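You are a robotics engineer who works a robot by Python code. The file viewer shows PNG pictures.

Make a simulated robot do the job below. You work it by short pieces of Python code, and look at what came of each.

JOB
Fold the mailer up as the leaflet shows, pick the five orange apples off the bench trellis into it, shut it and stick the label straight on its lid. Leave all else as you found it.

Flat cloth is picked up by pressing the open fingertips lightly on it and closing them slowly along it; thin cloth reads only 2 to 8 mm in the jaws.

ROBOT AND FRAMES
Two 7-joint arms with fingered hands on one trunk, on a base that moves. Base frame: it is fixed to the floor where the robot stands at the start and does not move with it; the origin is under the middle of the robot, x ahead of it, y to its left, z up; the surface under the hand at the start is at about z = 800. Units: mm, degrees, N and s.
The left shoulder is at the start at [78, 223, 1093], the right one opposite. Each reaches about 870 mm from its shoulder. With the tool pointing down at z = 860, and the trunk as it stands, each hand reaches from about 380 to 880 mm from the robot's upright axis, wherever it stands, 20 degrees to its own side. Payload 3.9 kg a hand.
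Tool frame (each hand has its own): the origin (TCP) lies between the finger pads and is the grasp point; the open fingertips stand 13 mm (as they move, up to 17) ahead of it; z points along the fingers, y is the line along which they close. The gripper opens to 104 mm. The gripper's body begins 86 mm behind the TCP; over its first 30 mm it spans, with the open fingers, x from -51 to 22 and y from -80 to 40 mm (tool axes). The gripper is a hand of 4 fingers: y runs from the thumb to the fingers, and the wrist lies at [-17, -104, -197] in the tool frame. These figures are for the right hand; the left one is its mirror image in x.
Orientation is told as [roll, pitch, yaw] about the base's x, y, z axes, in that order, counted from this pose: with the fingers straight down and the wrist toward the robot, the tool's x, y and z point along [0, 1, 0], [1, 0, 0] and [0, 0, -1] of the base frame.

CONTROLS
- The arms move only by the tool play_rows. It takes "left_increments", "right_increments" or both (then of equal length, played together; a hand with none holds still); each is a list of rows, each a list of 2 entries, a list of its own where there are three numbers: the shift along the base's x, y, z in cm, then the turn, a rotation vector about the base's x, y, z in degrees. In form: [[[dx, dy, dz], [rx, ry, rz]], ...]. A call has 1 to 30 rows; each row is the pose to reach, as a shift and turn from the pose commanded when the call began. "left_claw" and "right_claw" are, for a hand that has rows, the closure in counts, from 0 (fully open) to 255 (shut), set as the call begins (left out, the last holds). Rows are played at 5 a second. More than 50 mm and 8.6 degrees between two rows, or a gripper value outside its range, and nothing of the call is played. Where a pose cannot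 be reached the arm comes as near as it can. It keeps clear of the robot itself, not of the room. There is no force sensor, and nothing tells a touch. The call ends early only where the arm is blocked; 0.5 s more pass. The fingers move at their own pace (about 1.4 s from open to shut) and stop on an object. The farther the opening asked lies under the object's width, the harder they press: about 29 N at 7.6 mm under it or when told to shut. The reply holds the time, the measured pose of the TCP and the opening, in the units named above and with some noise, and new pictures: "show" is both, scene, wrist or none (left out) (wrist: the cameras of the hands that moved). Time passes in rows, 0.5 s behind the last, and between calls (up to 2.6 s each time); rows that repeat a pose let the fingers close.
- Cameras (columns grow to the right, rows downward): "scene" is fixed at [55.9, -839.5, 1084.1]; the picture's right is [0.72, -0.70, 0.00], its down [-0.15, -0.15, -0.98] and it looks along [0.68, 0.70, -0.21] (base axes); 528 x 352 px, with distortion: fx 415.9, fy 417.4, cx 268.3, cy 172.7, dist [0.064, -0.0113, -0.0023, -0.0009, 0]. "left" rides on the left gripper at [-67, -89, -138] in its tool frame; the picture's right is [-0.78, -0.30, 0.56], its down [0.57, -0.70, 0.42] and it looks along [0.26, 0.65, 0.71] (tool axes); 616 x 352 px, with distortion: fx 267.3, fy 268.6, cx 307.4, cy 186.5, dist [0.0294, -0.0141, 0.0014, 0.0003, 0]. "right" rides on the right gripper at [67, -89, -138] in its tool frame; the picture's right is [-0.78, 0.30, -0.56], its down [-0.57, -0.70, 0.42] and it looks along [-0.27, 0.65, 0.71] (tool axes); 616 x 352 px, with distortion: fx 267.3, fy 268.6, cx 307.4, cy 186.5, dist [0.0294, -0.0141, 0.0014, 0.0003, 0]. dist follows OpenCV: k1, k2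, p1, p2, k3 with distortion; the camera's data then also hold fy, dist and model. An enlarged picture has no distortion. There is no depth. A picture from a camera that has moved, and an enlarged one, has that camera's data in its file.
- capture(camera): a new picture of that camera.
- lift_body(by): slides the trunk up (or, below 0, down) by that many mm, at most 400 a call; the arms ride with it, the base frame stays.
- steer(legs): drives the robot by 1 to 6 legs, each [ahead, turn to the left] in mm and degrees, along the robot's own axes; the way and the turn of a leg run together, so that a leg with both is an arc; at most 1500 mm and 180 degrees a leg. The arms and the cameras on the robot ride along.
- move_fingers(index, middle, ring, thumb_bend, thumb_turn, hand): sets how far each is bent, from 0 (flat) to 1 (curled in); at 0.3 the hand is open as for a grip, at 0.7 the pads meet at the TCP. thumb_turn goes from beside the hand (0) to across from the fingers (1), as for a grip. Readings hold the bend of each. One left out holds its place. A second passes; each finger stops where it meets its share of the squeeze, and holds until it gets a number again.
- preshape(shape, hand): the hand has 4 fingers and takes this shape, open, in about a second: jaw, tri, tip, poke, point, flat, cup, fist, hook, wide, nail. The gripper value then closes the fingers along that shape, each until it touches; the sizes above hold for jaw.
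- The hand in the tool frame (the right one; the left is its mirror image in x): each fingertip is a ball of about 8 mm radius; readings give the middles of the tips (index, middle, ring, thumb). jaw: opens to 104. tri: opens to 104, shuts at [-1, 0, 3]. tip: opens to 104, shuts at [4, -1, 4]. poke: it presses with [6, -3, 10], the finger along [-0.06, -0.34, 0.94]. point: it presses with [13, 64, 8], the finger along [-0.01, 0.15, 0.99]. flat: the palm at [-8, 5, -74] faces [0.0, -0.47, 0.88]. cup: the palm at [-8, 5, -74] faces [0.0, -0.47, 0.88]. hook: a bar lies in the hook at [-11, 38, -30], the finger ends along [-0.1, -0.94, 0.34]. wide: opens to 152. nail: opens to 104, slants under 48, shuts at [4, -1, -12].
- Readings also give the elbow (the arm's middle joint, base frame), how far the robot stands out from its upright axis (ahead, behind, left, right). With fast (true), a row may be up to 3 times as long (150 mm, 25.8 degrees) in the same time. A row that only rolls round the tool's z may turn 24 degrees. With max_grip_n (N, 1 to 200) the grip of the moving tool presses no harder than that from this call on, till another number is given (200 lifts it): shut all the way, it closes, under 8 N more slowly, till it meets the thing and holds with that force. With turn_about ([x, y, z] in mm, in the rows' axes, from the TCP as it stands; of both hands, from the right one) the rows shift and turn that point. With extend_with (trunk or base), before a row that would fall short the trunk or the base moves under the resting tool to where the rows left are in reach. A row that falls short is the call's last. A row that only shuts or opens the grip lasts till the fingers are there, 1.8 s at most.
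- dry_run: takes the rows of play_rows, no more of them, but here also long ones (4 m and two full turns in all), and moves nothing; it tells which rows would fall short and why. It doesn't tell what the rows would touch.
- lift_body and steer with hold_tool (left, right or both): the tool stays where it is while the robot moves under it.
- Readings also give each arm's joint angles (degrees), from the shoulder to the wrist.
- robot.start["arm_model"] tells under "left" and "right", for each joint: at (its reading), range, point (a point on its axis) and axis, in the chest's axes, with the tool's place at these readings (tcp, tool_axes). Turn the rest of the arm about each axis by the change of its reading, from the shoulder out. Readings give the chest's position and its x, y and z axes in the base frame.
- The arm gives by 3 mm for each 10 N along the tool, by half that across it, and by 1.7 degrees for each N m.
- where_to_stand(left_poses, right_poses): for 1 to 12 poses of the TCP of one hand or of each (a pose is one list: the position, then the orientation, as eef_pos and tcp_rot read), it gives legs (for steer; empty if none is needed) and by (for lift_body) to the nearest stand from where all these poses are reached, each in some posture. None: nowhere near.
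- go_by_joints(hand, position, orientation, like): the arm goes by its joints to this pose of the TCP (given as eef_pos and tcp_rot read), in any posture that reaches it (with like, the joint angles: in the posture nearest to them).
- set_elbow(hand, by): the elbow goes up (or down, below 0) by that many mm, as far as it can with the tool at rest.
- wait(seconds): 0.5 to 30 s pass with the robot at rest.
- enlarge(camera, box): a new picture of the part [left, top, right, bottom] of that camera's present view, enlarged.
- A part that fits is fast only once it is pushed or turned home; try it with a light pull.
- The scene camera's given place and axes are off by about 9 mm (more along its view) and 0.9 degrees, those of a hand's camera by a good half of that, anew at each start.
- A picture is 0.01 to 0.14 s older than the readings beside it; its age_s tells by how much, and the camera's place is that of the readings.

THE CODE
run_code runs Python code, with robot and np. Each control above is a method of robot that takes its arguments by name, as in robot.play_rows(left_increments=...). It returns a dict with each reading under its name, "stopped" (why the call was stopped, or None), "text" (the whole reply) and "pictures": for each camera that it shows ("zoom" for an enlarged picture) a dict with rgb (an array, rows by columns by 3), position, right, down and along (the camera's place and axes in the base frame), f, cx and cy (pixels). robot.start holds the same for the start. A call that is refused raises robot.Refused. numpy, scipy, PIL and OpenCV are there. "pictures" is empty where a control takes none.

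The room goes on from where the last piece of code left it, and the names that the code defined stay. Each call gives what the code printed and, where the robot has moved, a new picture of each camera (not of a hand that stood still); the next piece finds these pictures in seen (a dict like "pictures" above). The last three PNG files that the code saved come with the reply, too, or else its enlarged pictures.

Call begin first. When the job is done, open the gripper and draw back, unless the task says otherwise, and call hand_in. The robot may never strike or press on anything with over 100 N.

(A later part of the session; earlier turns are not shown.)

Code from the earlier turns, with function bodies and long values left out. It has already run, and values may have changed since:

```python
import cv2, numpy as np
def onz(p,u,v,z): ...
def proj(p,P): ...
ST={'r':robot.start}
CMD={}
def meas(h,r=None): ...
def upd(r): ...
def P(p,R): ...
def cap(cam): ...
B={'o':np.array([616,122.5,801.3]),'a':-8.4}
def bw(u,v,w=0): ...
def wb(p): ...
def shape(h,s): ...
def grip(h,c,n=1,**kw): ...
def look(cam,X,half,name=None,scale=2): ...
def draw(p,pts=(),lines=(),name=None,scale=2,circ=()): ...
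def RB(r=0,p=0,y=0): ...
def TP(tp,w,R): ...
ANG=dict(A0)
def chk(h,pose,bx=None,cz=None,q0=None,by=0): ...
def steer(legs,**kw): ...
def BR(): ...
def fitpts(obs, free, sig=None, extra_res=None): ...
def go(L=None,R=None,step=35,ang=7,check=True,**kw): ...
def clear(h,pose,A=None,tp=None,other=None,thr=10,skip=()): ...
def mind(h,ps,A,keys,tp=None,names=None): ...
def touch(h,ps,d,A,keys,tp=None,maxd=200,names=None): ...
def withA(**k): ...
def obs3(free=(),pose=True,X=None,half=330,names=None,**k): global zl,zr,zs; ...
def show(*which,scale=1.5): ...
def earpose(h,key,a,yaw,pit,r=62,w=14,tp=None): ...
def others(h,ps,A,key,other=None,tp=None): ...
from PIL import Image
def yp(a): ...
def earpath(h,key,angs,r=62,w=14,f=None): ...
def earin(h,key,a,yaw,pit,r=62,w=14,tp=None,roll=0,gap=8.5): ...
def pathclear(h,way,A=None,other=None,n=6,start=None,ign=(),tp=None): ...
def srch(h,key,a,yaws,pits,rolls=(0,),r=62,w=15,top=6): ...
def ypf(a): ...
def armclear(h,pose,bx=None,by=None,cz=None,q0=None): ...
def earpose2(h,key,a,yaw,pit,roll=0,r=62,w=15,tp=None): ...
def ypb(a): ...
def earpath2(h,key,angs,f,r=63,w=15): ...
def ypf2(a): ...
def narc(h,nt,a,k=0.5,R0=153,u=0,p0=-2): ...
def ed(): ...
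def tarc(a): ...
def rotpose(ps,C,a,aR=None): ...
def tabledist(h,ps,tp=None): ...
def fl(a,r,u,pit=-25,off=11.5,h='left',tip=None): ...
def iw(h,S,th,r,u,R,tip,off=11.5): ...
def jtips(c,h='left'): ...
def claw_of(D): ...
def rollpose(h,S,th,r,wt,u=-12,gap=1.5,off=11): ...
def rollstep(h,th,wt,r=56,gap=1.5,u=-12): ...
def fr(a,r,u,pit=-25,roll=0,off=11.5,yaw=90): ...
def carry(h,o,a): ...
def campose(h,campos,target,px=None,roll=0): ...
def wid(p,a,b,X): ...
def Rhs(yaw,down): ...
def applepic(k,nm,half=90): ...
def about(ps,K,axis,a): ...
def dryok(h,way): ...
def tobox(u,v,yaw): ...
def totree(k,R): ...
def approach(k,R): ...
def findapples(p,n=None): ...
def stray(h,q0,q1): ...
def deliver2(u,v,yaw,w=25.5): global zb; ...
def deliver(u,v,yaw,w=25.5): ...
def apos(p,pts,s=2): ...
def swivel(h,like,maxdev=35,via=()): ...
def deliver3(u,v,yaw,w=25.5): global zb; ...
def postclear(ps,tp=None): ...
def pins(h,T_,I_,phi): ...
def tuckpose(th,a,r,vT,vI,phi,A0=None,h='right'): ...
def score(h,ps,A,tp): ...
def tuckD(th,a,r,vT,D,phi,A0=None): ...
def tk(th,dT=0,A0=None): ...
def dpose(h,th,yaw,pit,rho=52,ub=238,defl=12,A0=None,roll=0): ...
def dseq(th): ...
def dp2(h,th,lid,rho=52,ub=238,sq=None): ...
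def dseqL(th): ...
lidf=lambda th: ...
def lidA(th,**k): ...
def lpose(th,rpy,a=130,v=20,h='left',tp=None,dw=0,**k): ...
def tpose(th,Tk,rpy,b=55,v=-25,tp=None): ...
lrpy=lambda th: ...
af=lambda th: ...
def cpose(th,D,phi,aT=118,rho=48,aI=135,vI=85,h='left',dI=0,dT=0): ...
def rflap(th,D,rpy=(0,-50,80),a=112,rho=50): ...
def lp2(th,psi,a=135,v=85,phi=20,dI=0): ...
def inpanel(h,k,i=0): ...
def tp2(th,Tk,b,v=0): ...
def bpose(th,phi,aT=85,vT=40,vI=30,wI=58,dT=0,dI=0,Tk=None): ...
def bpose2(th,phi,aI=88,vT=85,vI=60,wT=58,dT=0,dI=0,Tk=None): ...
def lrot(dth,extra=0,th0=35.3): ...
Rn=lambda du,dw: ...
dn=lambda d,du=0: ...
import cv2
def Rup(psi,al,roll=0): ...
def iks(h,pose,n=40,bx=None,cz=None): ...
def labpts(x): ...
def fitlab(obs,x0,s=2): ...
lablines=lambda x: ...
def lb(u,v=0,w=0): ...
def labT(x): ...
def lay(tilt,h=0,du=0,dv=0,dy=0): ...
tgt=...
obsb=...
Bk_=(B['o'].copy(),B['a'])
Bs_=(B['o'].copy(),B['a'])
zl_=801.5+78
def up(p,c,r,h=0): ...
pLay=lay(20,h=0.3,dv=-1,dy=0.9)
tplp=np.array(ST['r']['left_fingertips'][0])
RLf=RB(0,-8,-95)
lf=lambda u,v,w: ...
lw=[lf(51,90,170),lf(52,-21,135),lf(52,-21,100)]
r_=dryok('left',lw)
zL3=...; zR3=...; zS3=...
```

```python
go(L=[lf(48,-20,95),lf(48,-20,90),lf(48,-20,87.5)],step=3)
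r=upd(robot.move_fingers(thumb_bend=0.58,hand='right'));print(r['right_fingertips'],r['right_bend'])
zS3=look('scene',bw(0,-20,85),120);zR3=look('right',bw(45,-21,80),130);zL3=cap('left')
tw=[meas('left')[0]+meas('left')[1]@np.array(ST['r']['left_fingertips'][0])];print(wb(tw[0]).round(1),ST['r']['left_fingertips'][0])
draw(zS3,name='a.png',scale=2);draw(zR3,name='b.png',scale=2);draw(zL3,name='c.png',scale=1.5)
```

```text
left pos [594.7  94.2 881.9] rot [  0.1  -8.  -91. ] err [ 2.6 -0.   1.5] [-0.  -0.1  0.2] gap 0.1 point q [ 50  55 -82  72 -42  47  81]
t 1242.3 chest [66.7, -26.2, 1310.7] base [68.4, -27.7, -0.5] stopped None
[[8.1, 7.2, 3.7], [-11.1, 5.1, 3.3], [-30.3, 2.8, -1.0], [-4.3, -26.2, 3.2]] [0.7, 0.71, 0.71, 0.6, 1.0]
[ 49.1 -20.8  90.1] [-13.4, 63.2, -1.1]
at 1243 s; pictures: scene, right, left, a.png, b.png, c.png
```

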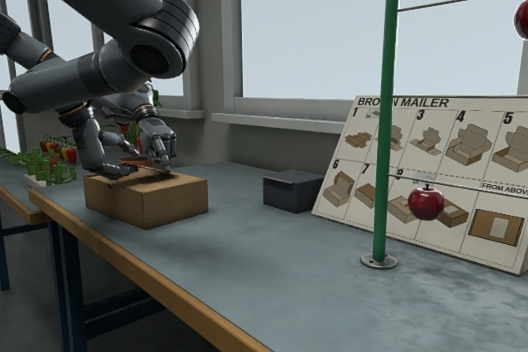

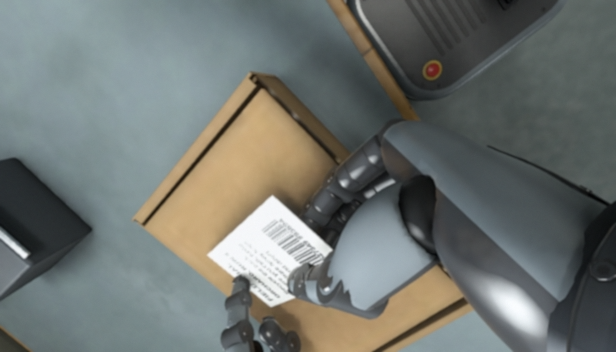

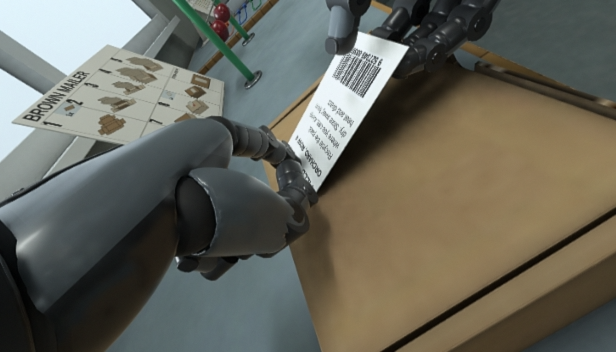

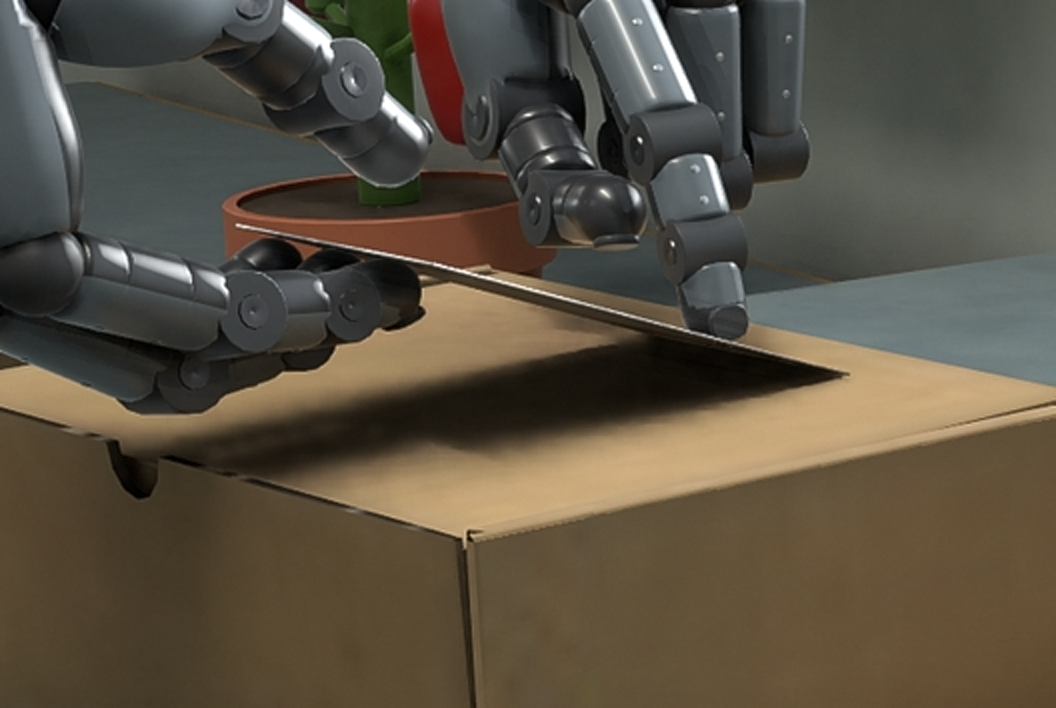

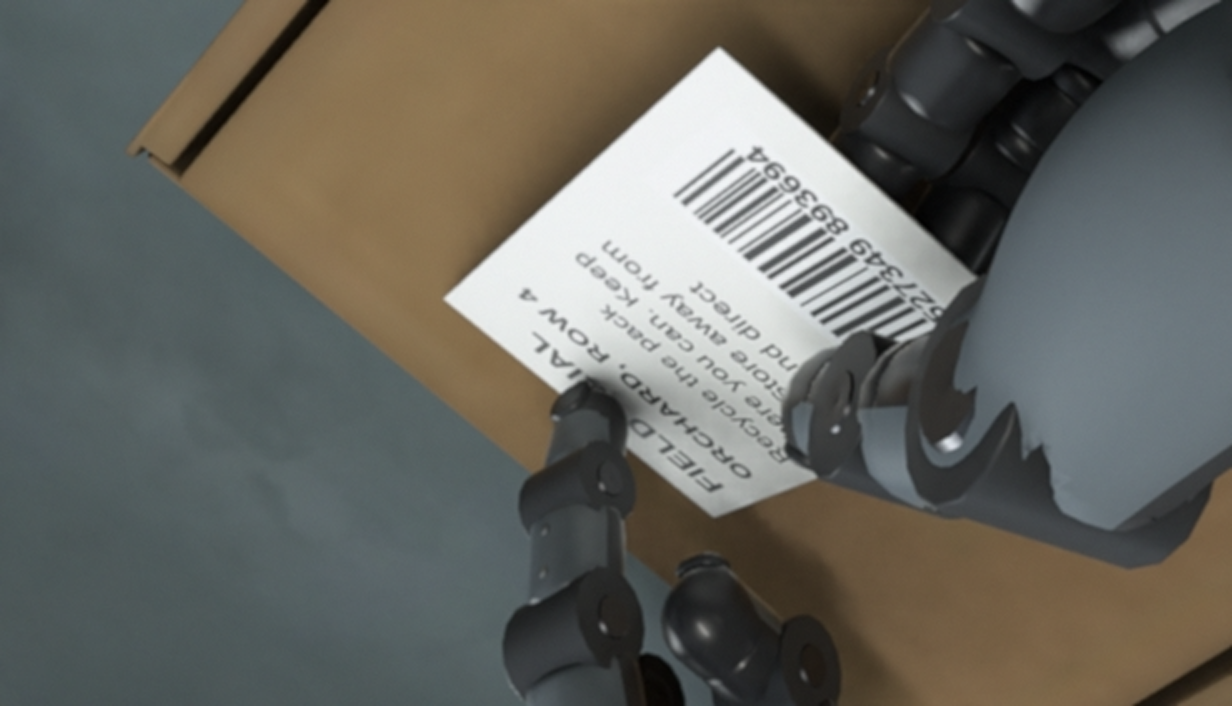

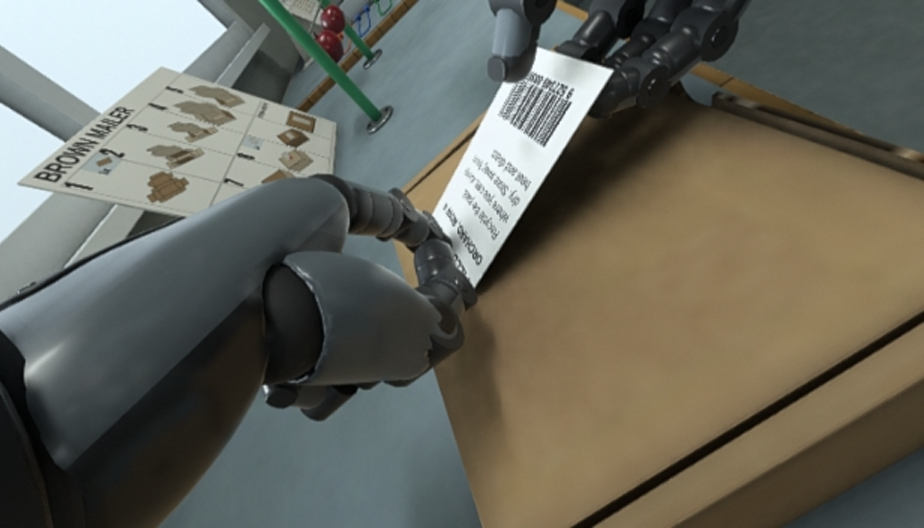

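```python
cr=CMD['right'];rb=lambda du,dw=0:(cr[0]+BR()@np.array([du,0,dw]),cr[1])
go(R=[rb(-3),rb(-7,-1)],L=[lf(48,-20,86.5),lf(48,-20,85.8)],step=2)
zR4=look('right',bw(45,-21,80),130);draw(zR4,name='c.png',scale=2)
go(R=[rb(-12,-2),rb(-18,-3),rb(-24,-3),rb(-32,-3),rb(-40,-2)],L=[lf(48,-20,85.2),lf(48,-20,84.5),lf(48,-20,84),lf(48,-20,84),lf(48,-20,84)],step=2.5)
upd(robot.wait(seconds=0.6))
zS3=look('scene',bw(0,-20,85),120);zR3=look('right',bw(10,-21,80),150)
tw=[meas('left')[0]+meas('left')[1]@np.array(ST['r']['left_fingertips'][0])];print(wb(tw[0]).round(1),ST['r']['left_fingertips'][0])
draw(zS3,name='a.png',scale=2);draw(zR3,name='b.png',scale=2)
```

```text
left pos [593.2  94.2 881.2] rot [  0.   -8.2 -90.9] err [ 1.1 -0.   2.5] [-0.2  0.   0.2] gap 0.0 point q [ 50  55 -82  72 -42  47  81]
right pos [482.3  23.4 915.4] rot [  16.2   62.3 -156.1] err [ 0.7 -1.2 -0.7] [-0.2 -0.1 -0.2] gap 19.8 fingers q [ 54  23 -97 115  22 -91 -80]
t 1244.9 chest [66.8, -26.4, 1310.6] base [68.4, -27.7, -0.5] stopped None
left pos [593.5  94.8 878.5] rot [  0.   -8.1 -91.1] err [1.4 0.6 1.6] [-0.1  0.   0. ] gap 96.1 point q [ 50  54 -82  72 -42  47  81]
right pos [450.4  22.  914.8] rot [  16.2   62.3 -156.1] err [ 1.7 -0.4 -0.3] [-0.2 -0.1 -0.2] gap 18.1 fingers q [ 52  23 -99 118  20 -94 -77]
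t 1248.7 chest [66.6, -26.2, 1310.6] base [68.4, -27.7, -0.6] stopped None
[ 48.7 -20.2  85.6] [-13.7, 63.6, 0.8]
at 1249 s; pictures: scene, right, left, c.png, a.png, b.png
```

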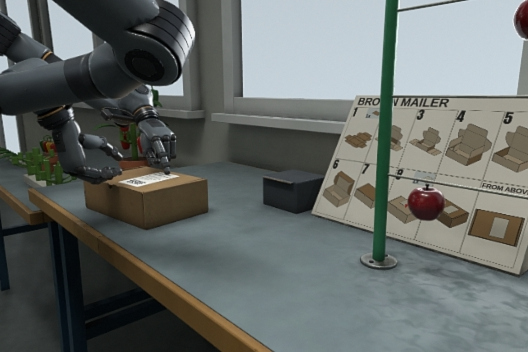

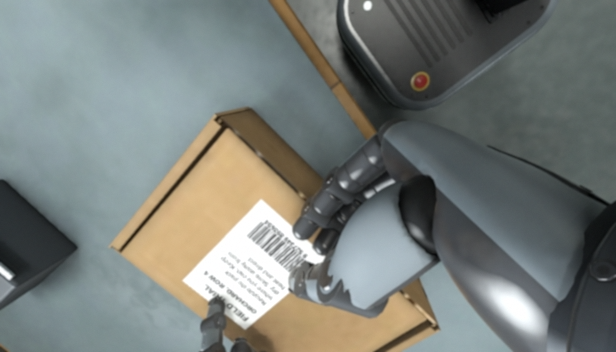

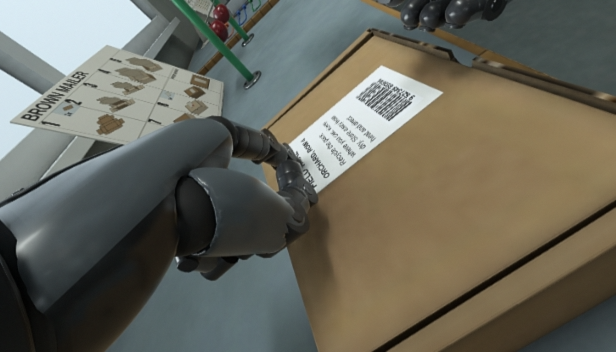

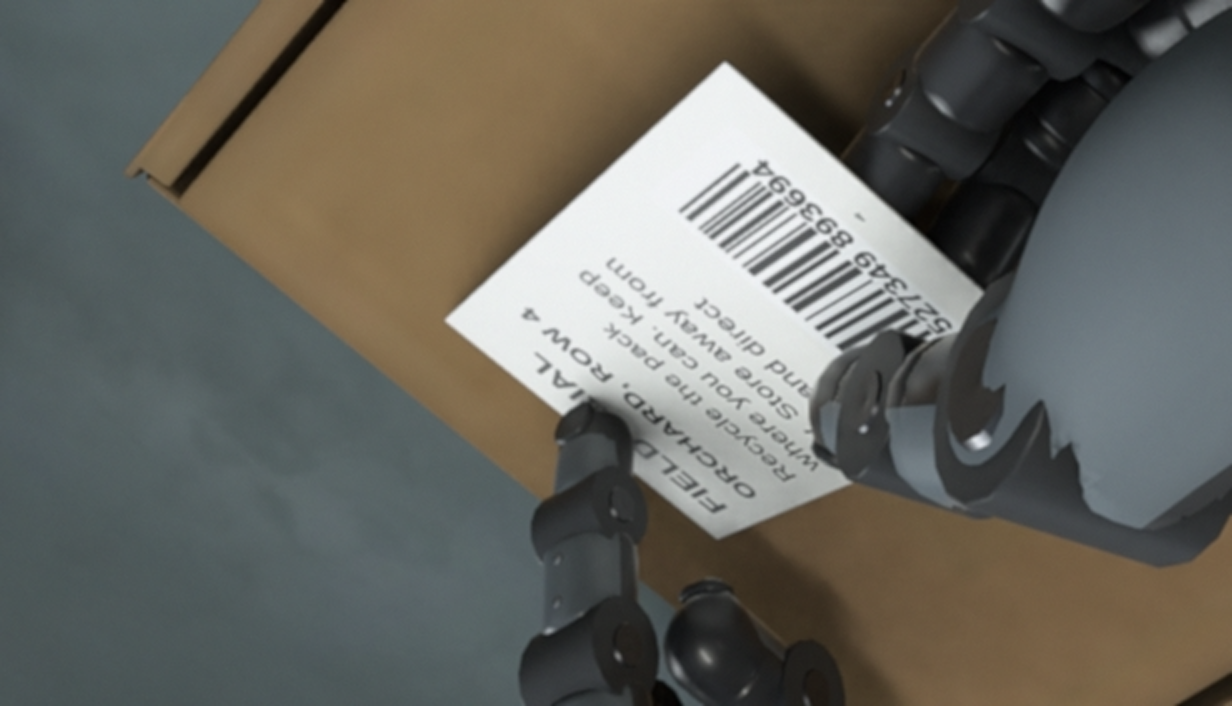

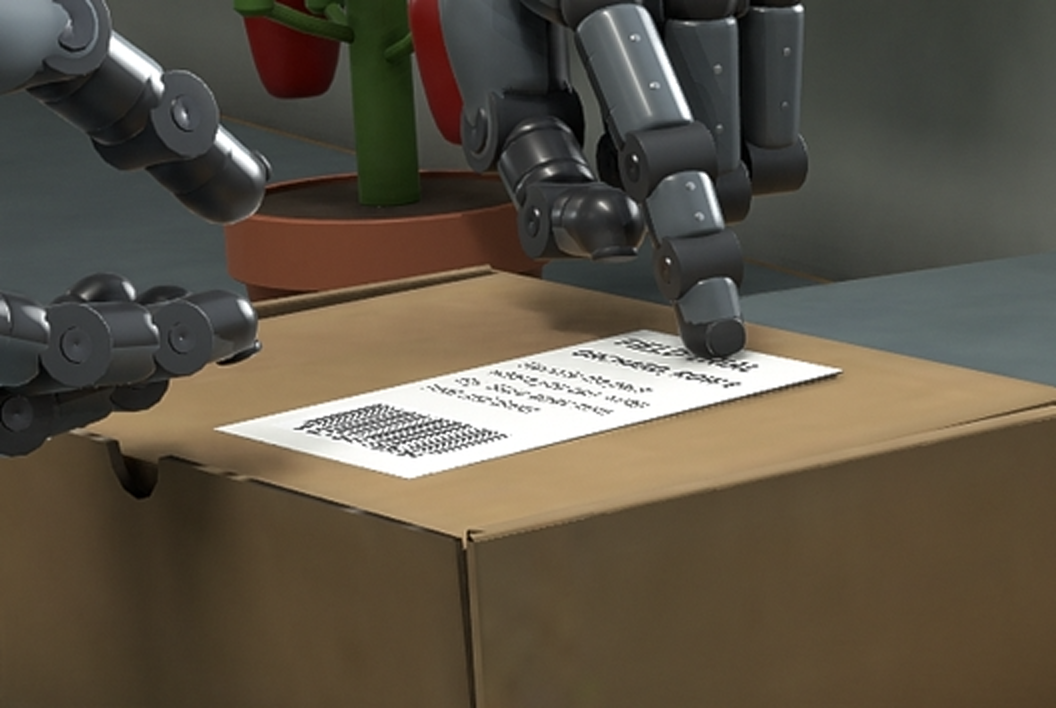

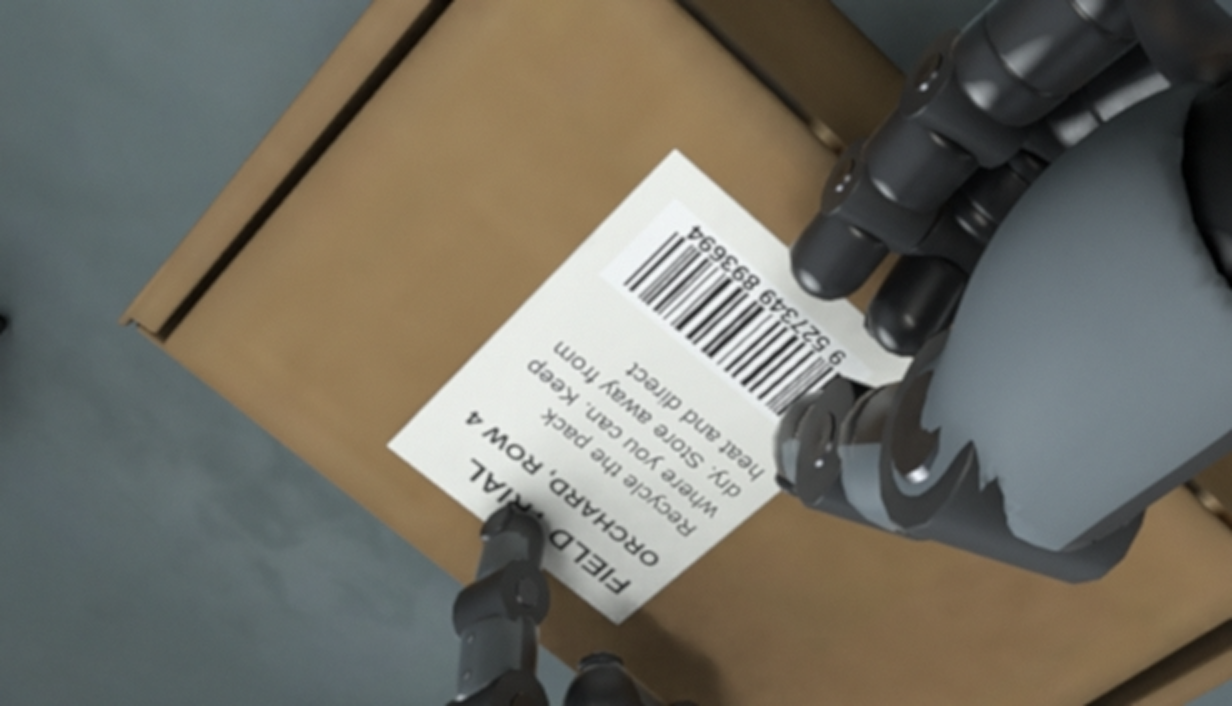

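```python
go(L=[lf(48,-20,92),lf(50,40,140)],step=15)
cr=CMD['right'];pv=(cr[0]+BR()@np.array([10,75,75]),cr[1])
print(dryok('right',[(cr[0]+[0,0,30],cr[1]),pv]),clear('right',pv,ANG,other=CMD['left'],thr=30))
go(R=[(cr[0]+[0,0,30],cr[1]),pv],step=20)
upd(robot.wait(seconds=0.6))
zR3=look('right',bw(0,-10,78),200);zL3=look('left',bw(0,-10,78),200);zS3=look('scene',bw(0,0,70),170)
draw(zR3,lines=tgt(),name='a.png',scale=2);draw(zL3,lines=tgt(),name='b.png',scale=2);draw(zS3,lines=tgt(),name='c.png',scale=2)
```

```text
left pos [590.8 155.8 933.5] rot [  0.1  -8.  -91.1] err [0.7 1.6 0.6] [-0.  -0.1  0.1] gap 95.9 point q [ 50  66 -79  78 -40  53  80]
t 1251.1 chest [66.8, -26.1, 1310.6] base [68.4, -27.7, -0.5] stopped None
ok {}
right pos [452.9  97.  990.5] rot [  16.2   62.3 -156.1] err [-0.7 -0.9  0.4] [-0.2 -0.1 -0.2] gap 18.1 fingers q [  60   10  -91  114   32 -103  -77]
t 1253.0 chest [67.0, -26.7, 1311.0] base [68.4, -27.7, -0.5] stopped None
at 1254 s; pictures: scene, right, left, a.png, b.png, c.png
```

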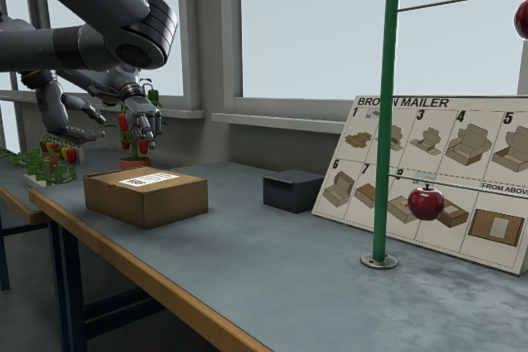

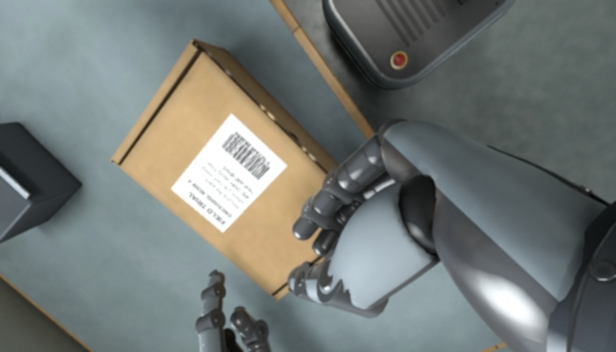

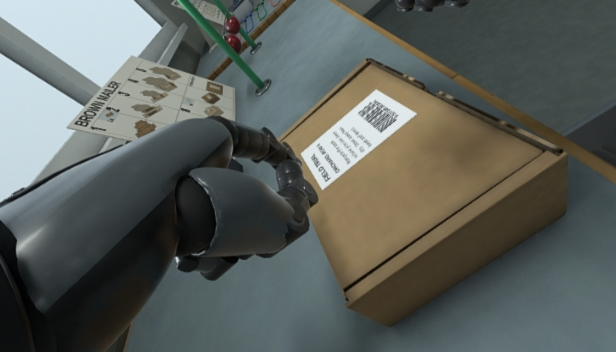

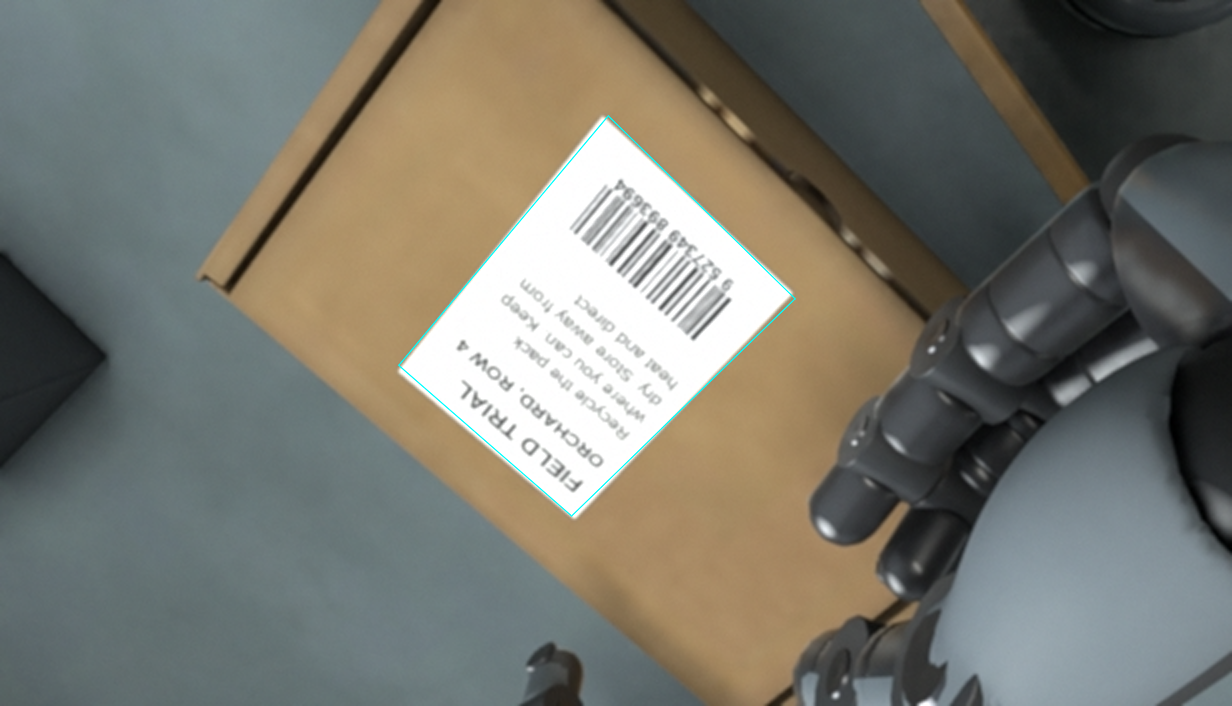

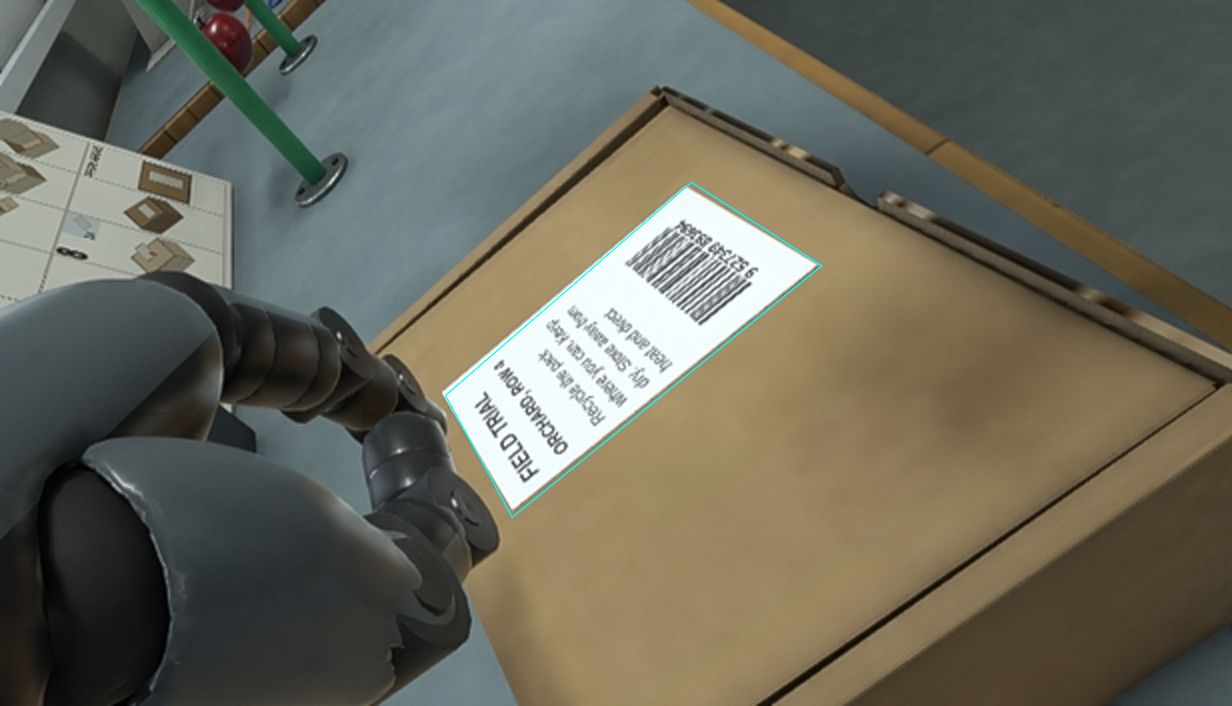

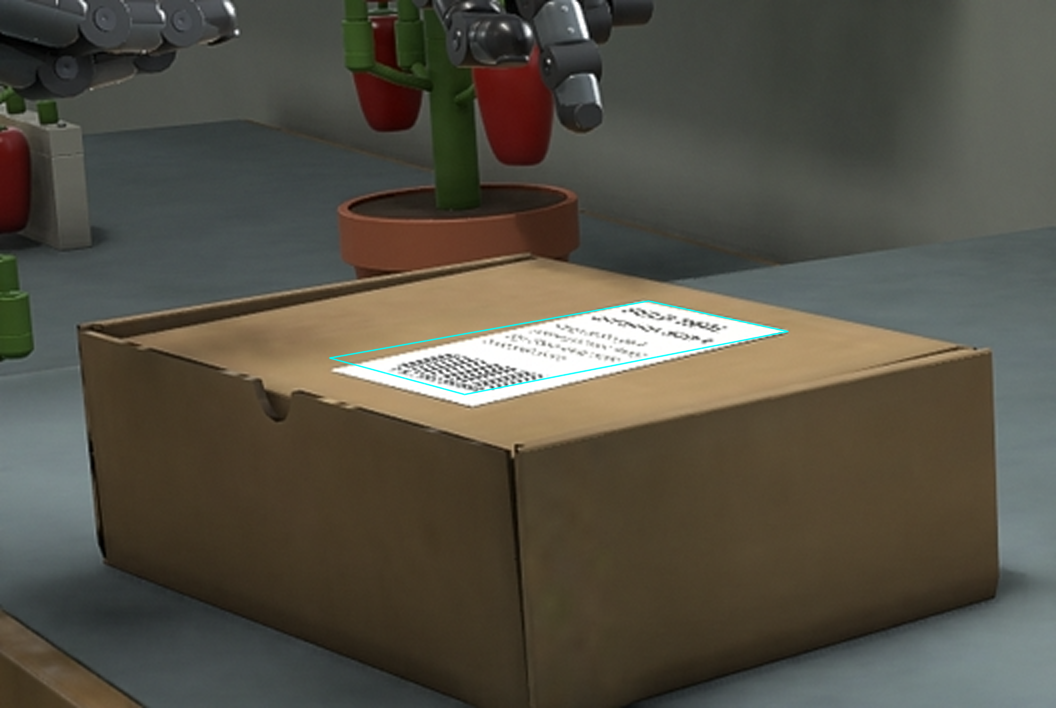

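```python
cr=CMD['right'];pk=(np.array([520,-230,1000.]),Rup(10,20))
print(dryok('right',[pk]));pathclear('right',[pk],ANG,CMD['left'])
go(R=[pk])
wt=lambda u:86.3-(49-u)*0.024
for (u,v) in ((0,-21),(43,3),(43,-45),(-43,-45),(-43,3),(0,-21)):
    go(L=[lf(u-1.5,v,wt(u)+14)],step=25,quiet=True)
    go(L=[lf(u-1.5,v,wt(u)+2),lf(u-1.5,v,wt(u)-5.5)],step=4,quiet=True)
    upd(robot.wait(seconds=1.2))
    pm_,Rm_=meas('left');print((u,v),'tip',wb(pm_+Rm_@np.array(ST['r']['left_fingertips'][0])).round(1),'err',(pm_-CMD['left'][0]).round(1))
    go(L=[lf(u-1.5,v,wt(u)+14)],step=8,quiet=True)
zS3=look('scene',bw(0,0,70),170);draw(zS3,lines=tgt(),name='a.png',scale=2)
```

```text
ok
  -> [ -27. -278.  198.] {}
right pos [ 516.6 -229.7 1000.1] rot [   0.3   70.1 -169.9] err [-3.4  0.3  0.1] [-0.1 -0.1 -0.2] gap 18.1 fingers q [  -4   64  -40  144   13  -70 -124]
t 1256.7 chest [66.6, -26.8, 1311.0] base [68.4, -27.7, -0.5] stopped None
(0, -21) tip [  1.4 -22.2  82.1] err [ 2.6 -0.7  1.4]
(43, 3) tip [43.9  1.9 84.5] err [ 1.5 -0.6  3. ]
(43, -45) tip [ 42.6 -45.8  84. ] err [ 1.2 -0.5  2.1]
(-43, -45) tip [-42.  -45.3  81.2] err [ 2.6 -0.3  1.6]
(-43, 3) tip [-43.2   1.8  83. ] err [1.5 0.  2.5]
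(0, -21) tip [  1.  -22.2  83.1] err [ 2.3 -1.1  2.2]
at 1285 s; pictures: scene, right, left, a.png
```

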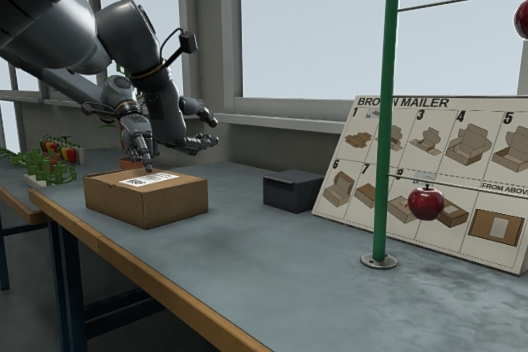

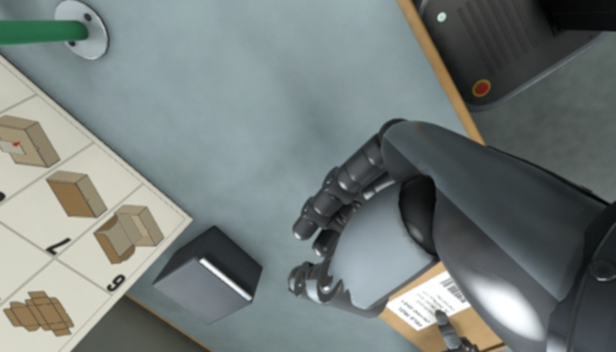

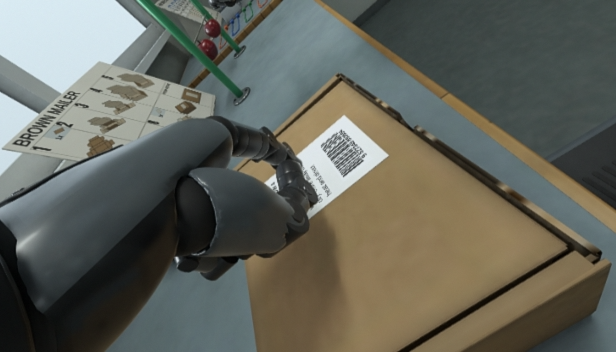

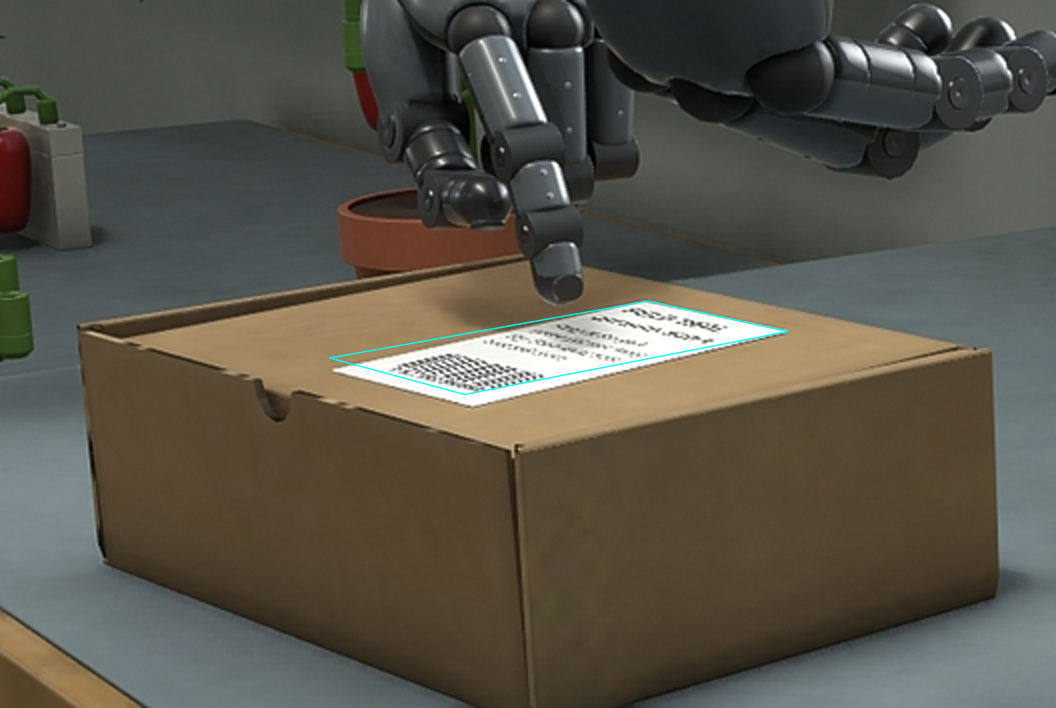

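```python
go(L=[lf(-1.5,-21,wt(0)+2),lf(-1.5,-21,wt(0)-10)],step=4,quiet=True)
upd(robot.wait(seconds=2.0))
pm_,Rm_=meas('left');print('tip',wb(pm_+Rm_@np.array(ST['r']['left_fingertips'][0])).round(1),'err',(pm_-CMD['left'][0]).round(1),ST['r']['left_fingertips'][0])
d=8
go(L=[lf(-1.5,-21,wt(0)-d),lf(44,-21,wt(45)-d),lf(-48,-21,wt(-47)-d)],step=8,quiet=True)
pm_,Rm_=meas('left');print('tip',wb(pm_+Rm_@np.array(ST['r']['left_fingertips'][0])).round(1),'err',(pm_-CMD['left'][0]).round(1))
go(L=[lf(-48,-21,wt(-47)+14)],step=8,quiet=True)
zS3=look('scene',bw(0,0,70),170);draw(zS3,lines=tgt(),name='a.png',scale=2)
```

```text
tip [  0.7 -20.2  81.4] err [2.1 1.  5. ] [-13.1, 63.1, 0.4]
tip [-44.7 -18.2  80.7] err [3.1 1.3 5.2]
at 1294 s; pictures: scene, left, a.png
```

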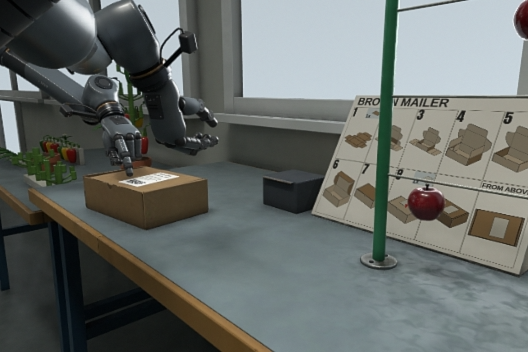

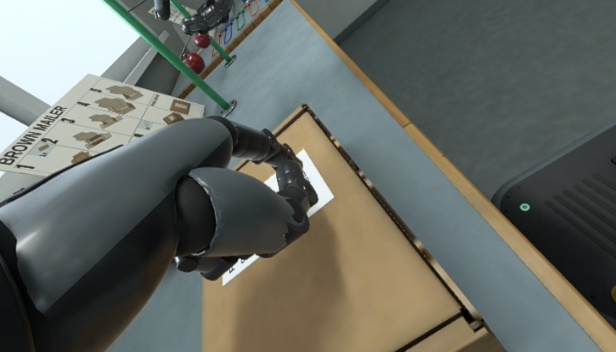

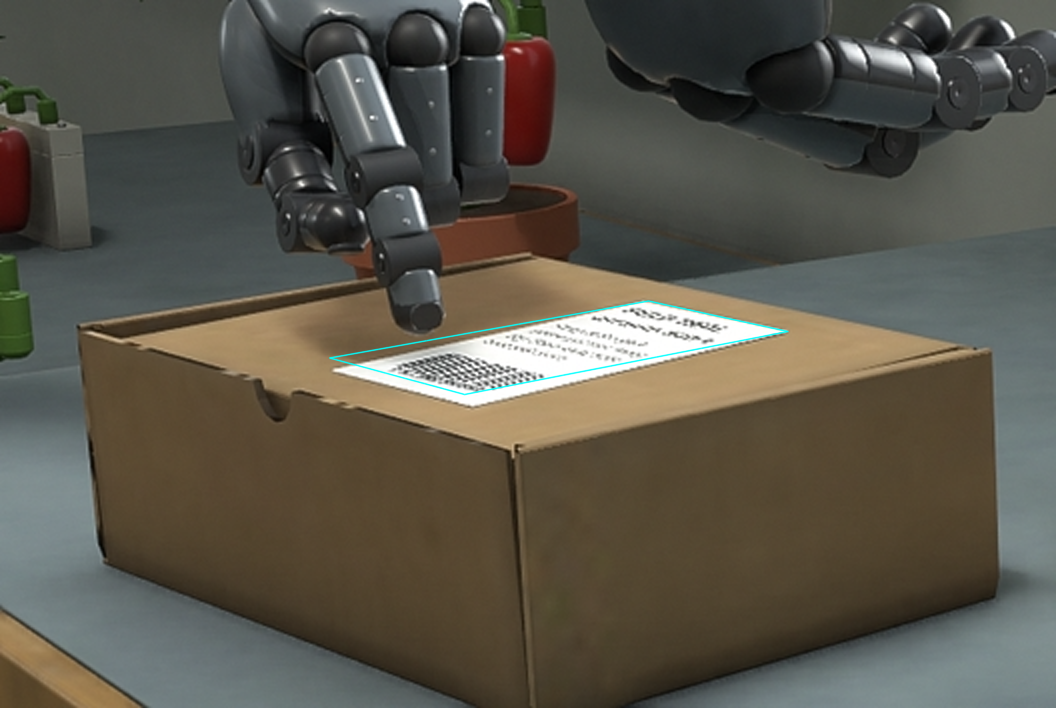

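```python
d=7
for v in (-48,6):
    go(L=[lf(44,v,wt(45)+14)],step=25,quiet=True)
    go(L=[lf(44,v,wt(45)+2),lf(44,v,wt(45)-d)],step=4,quiet=True)
    go(L=[lf(-48,v,wt(-47)-d)],step=8,quiet=True)
    go(L=[lf(-48,v,wt(-47)+14)],step=8,quiet=True)
lv=P(bw(-70,250,150),RB(0,-10,-55))
pathclear('left',[lf(-40,40,150),lv],ANG,CMD['right']);print(dryok('left',[lf(-40,40,150),lv]))
go(L=[lf(-40,40,150),lv])
upd(robot.wait(seconds=3))
zL3=look('left',bw(0,0,50),210,'a.png',2);zL4=look('left',bw(-80,125,40),70,'b.png',2);zS3=look('scene',bw(0,0,70),170,'c.png',2)
```

```text
-> [-22. 101. 141.] {'Lid:indextip': 12}
  -> [-70. 250. 150.] {}
ok
left pos [444.7 295.2 949.1] rot [  0.1  -9.9 -51. ] err [ 2.7  1.6 -2.4] [ 0.1 -0.   0.2] gap 0.1 point q [  5 112 -62 127  30  17  29]
t 1310.7 chest [66.6, -26.9, 1310.7] base [68.4, -27.7, -0.6] stopped None
at 1314 s; pictures: scene, left, a.png, b.png, c.png
```

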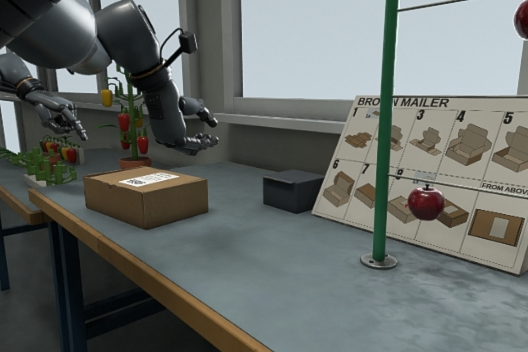

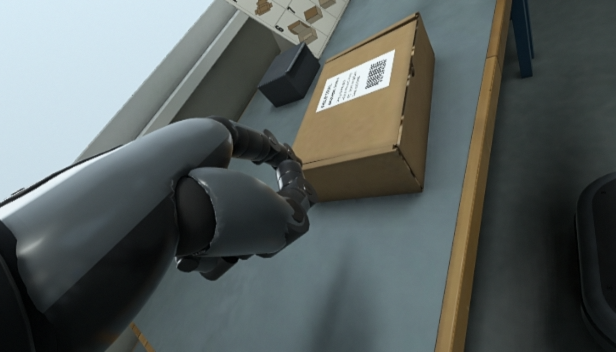

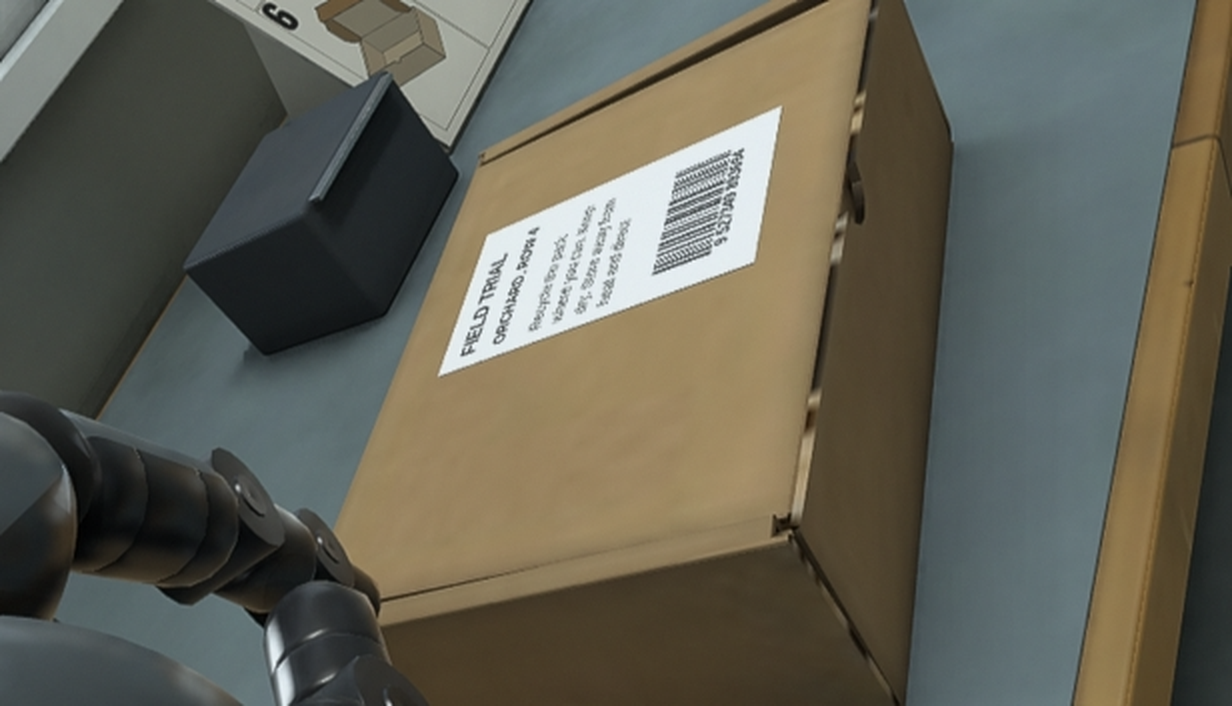

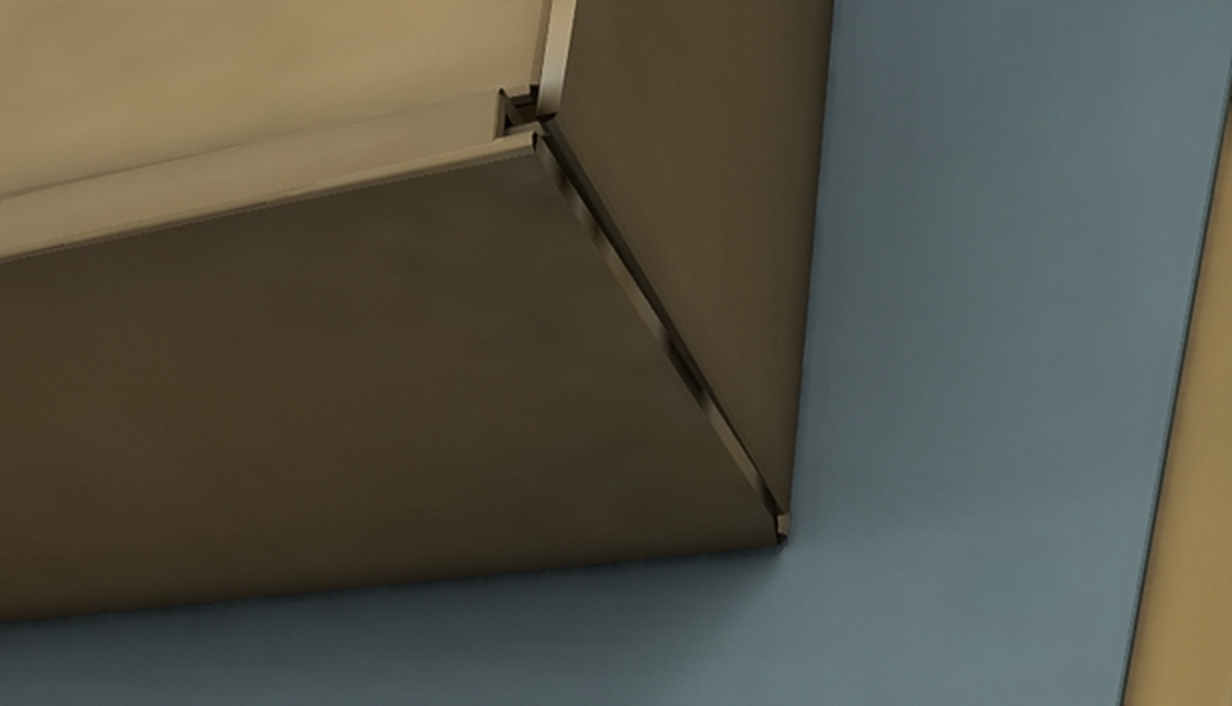

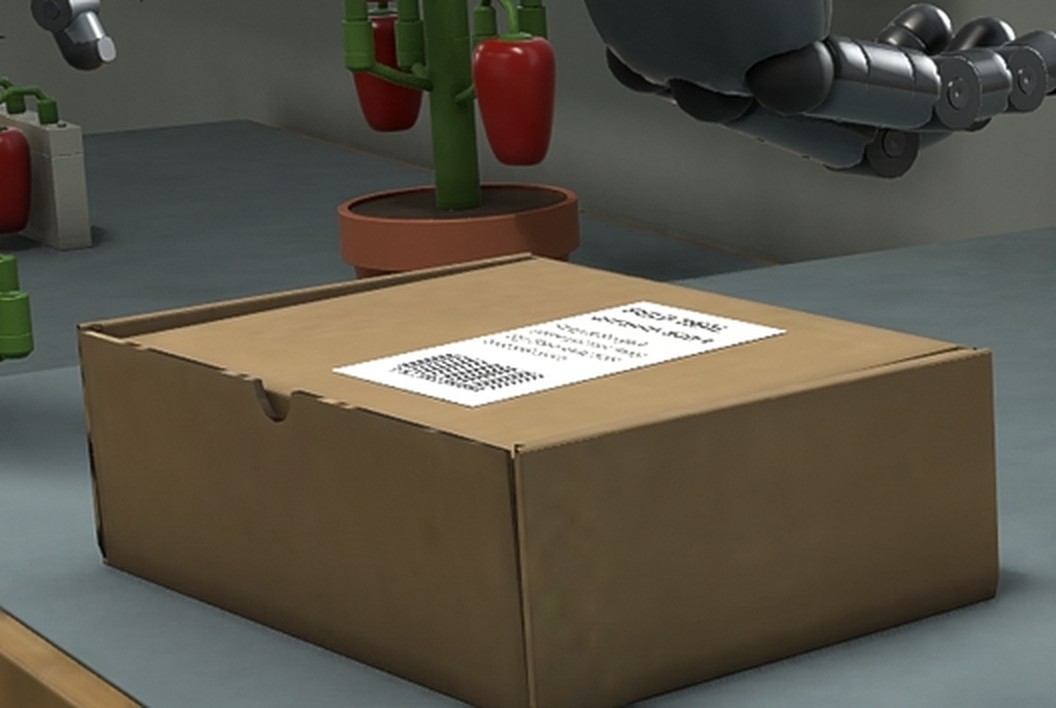

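```python
shape('left','jaw');shape('right','jaw')
grip('left',0,3);grip('right',0,3)
steer([[-220,0]])
upd(robot.wait(seconds=20))
s_now=cap('scene');s0=robot.start['pictures']['scene']['rgb']
Image.fromarray(cv2.resize(np.vstack([s0,s_now['rgb']]),None,fx=1.5,fy=1.5,interpolation=cv2.INTER_CUBIC)).save('a.png')
zS3=look('scene',bw(0,0,70),170);draw(zS3,lines=tgt(),name='b.png',scale=2)
for c in ('left','right'):
    p_=cap(c);print(c,[proj(p_,X)[0].round() for X in ([637,-692,1156],[644,-579,918],[628,-803,917])])
draw(cap('left'),name='c.png',scale=1.5)
```

```text
left jaw [[-11.4, 59.2, 2.0], [11.4, 51.8, 4.7], [34.0, 53.2, 1.2], [-1.0, -56.8, 2.1]] [0.31, 0.36, 0.35, 0.33, 0.97] 94.1
right jaw [[9.7, 33.5, 3.7], [-10.6, 29.1, 4.1], [-31.2, 31.2, 1.1], [-0.5, -42.9, 2.7]] [0.49, 0.53, 0.52, 0.5, 1.0] 49.0
left 0 [[-11.8, 59.0, 2.9], [11.0, 59.9, 3.7], [35.8, 60.8, 0.2], [0.3, -60.1, 0.2]] [0.3, 0.3, 0.3, 0.11, 0.97] 97.7 {}
right 0 [[11.8, 57.5, 3.2], [-11.4, 60.0, 4.7], [-34.8, 59.2, -0.4], [-0.8, -60.8, 1.3]] [0.3, 0.3, 0.3, 0.29, 0.98] 103.7 {}
{}
left pos [229.4 298.1 950.2] rot [  0.2  -9.9 -50.7] err [0. 0. 0.] [0. 0. 0.] gap 97.7 jaw q [  5 112 -62 127  30  17  29]
right pos [ 306.  -226.3  999.5] rot [   0.3   70.1 -169.7] err [0. 0. 0.] [0. 0. 0.] gap 103.7 jaw q [  -5   64  -39  144   13  -70 -124]
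t 1320.5 chest [-145.2, -26.3, 1310.4] base [-151.5, -24.9, -0.1] stopped None
left [array([ 274., -139.]), array([309., -29.]), array([335., -65.])]
right [array([-10000., -10000.]), array([-10000., -10000.]), array([-10000., -10000.])]
at 1345 s; pictures: scene, right, left, a.png, b.png, c.png
```

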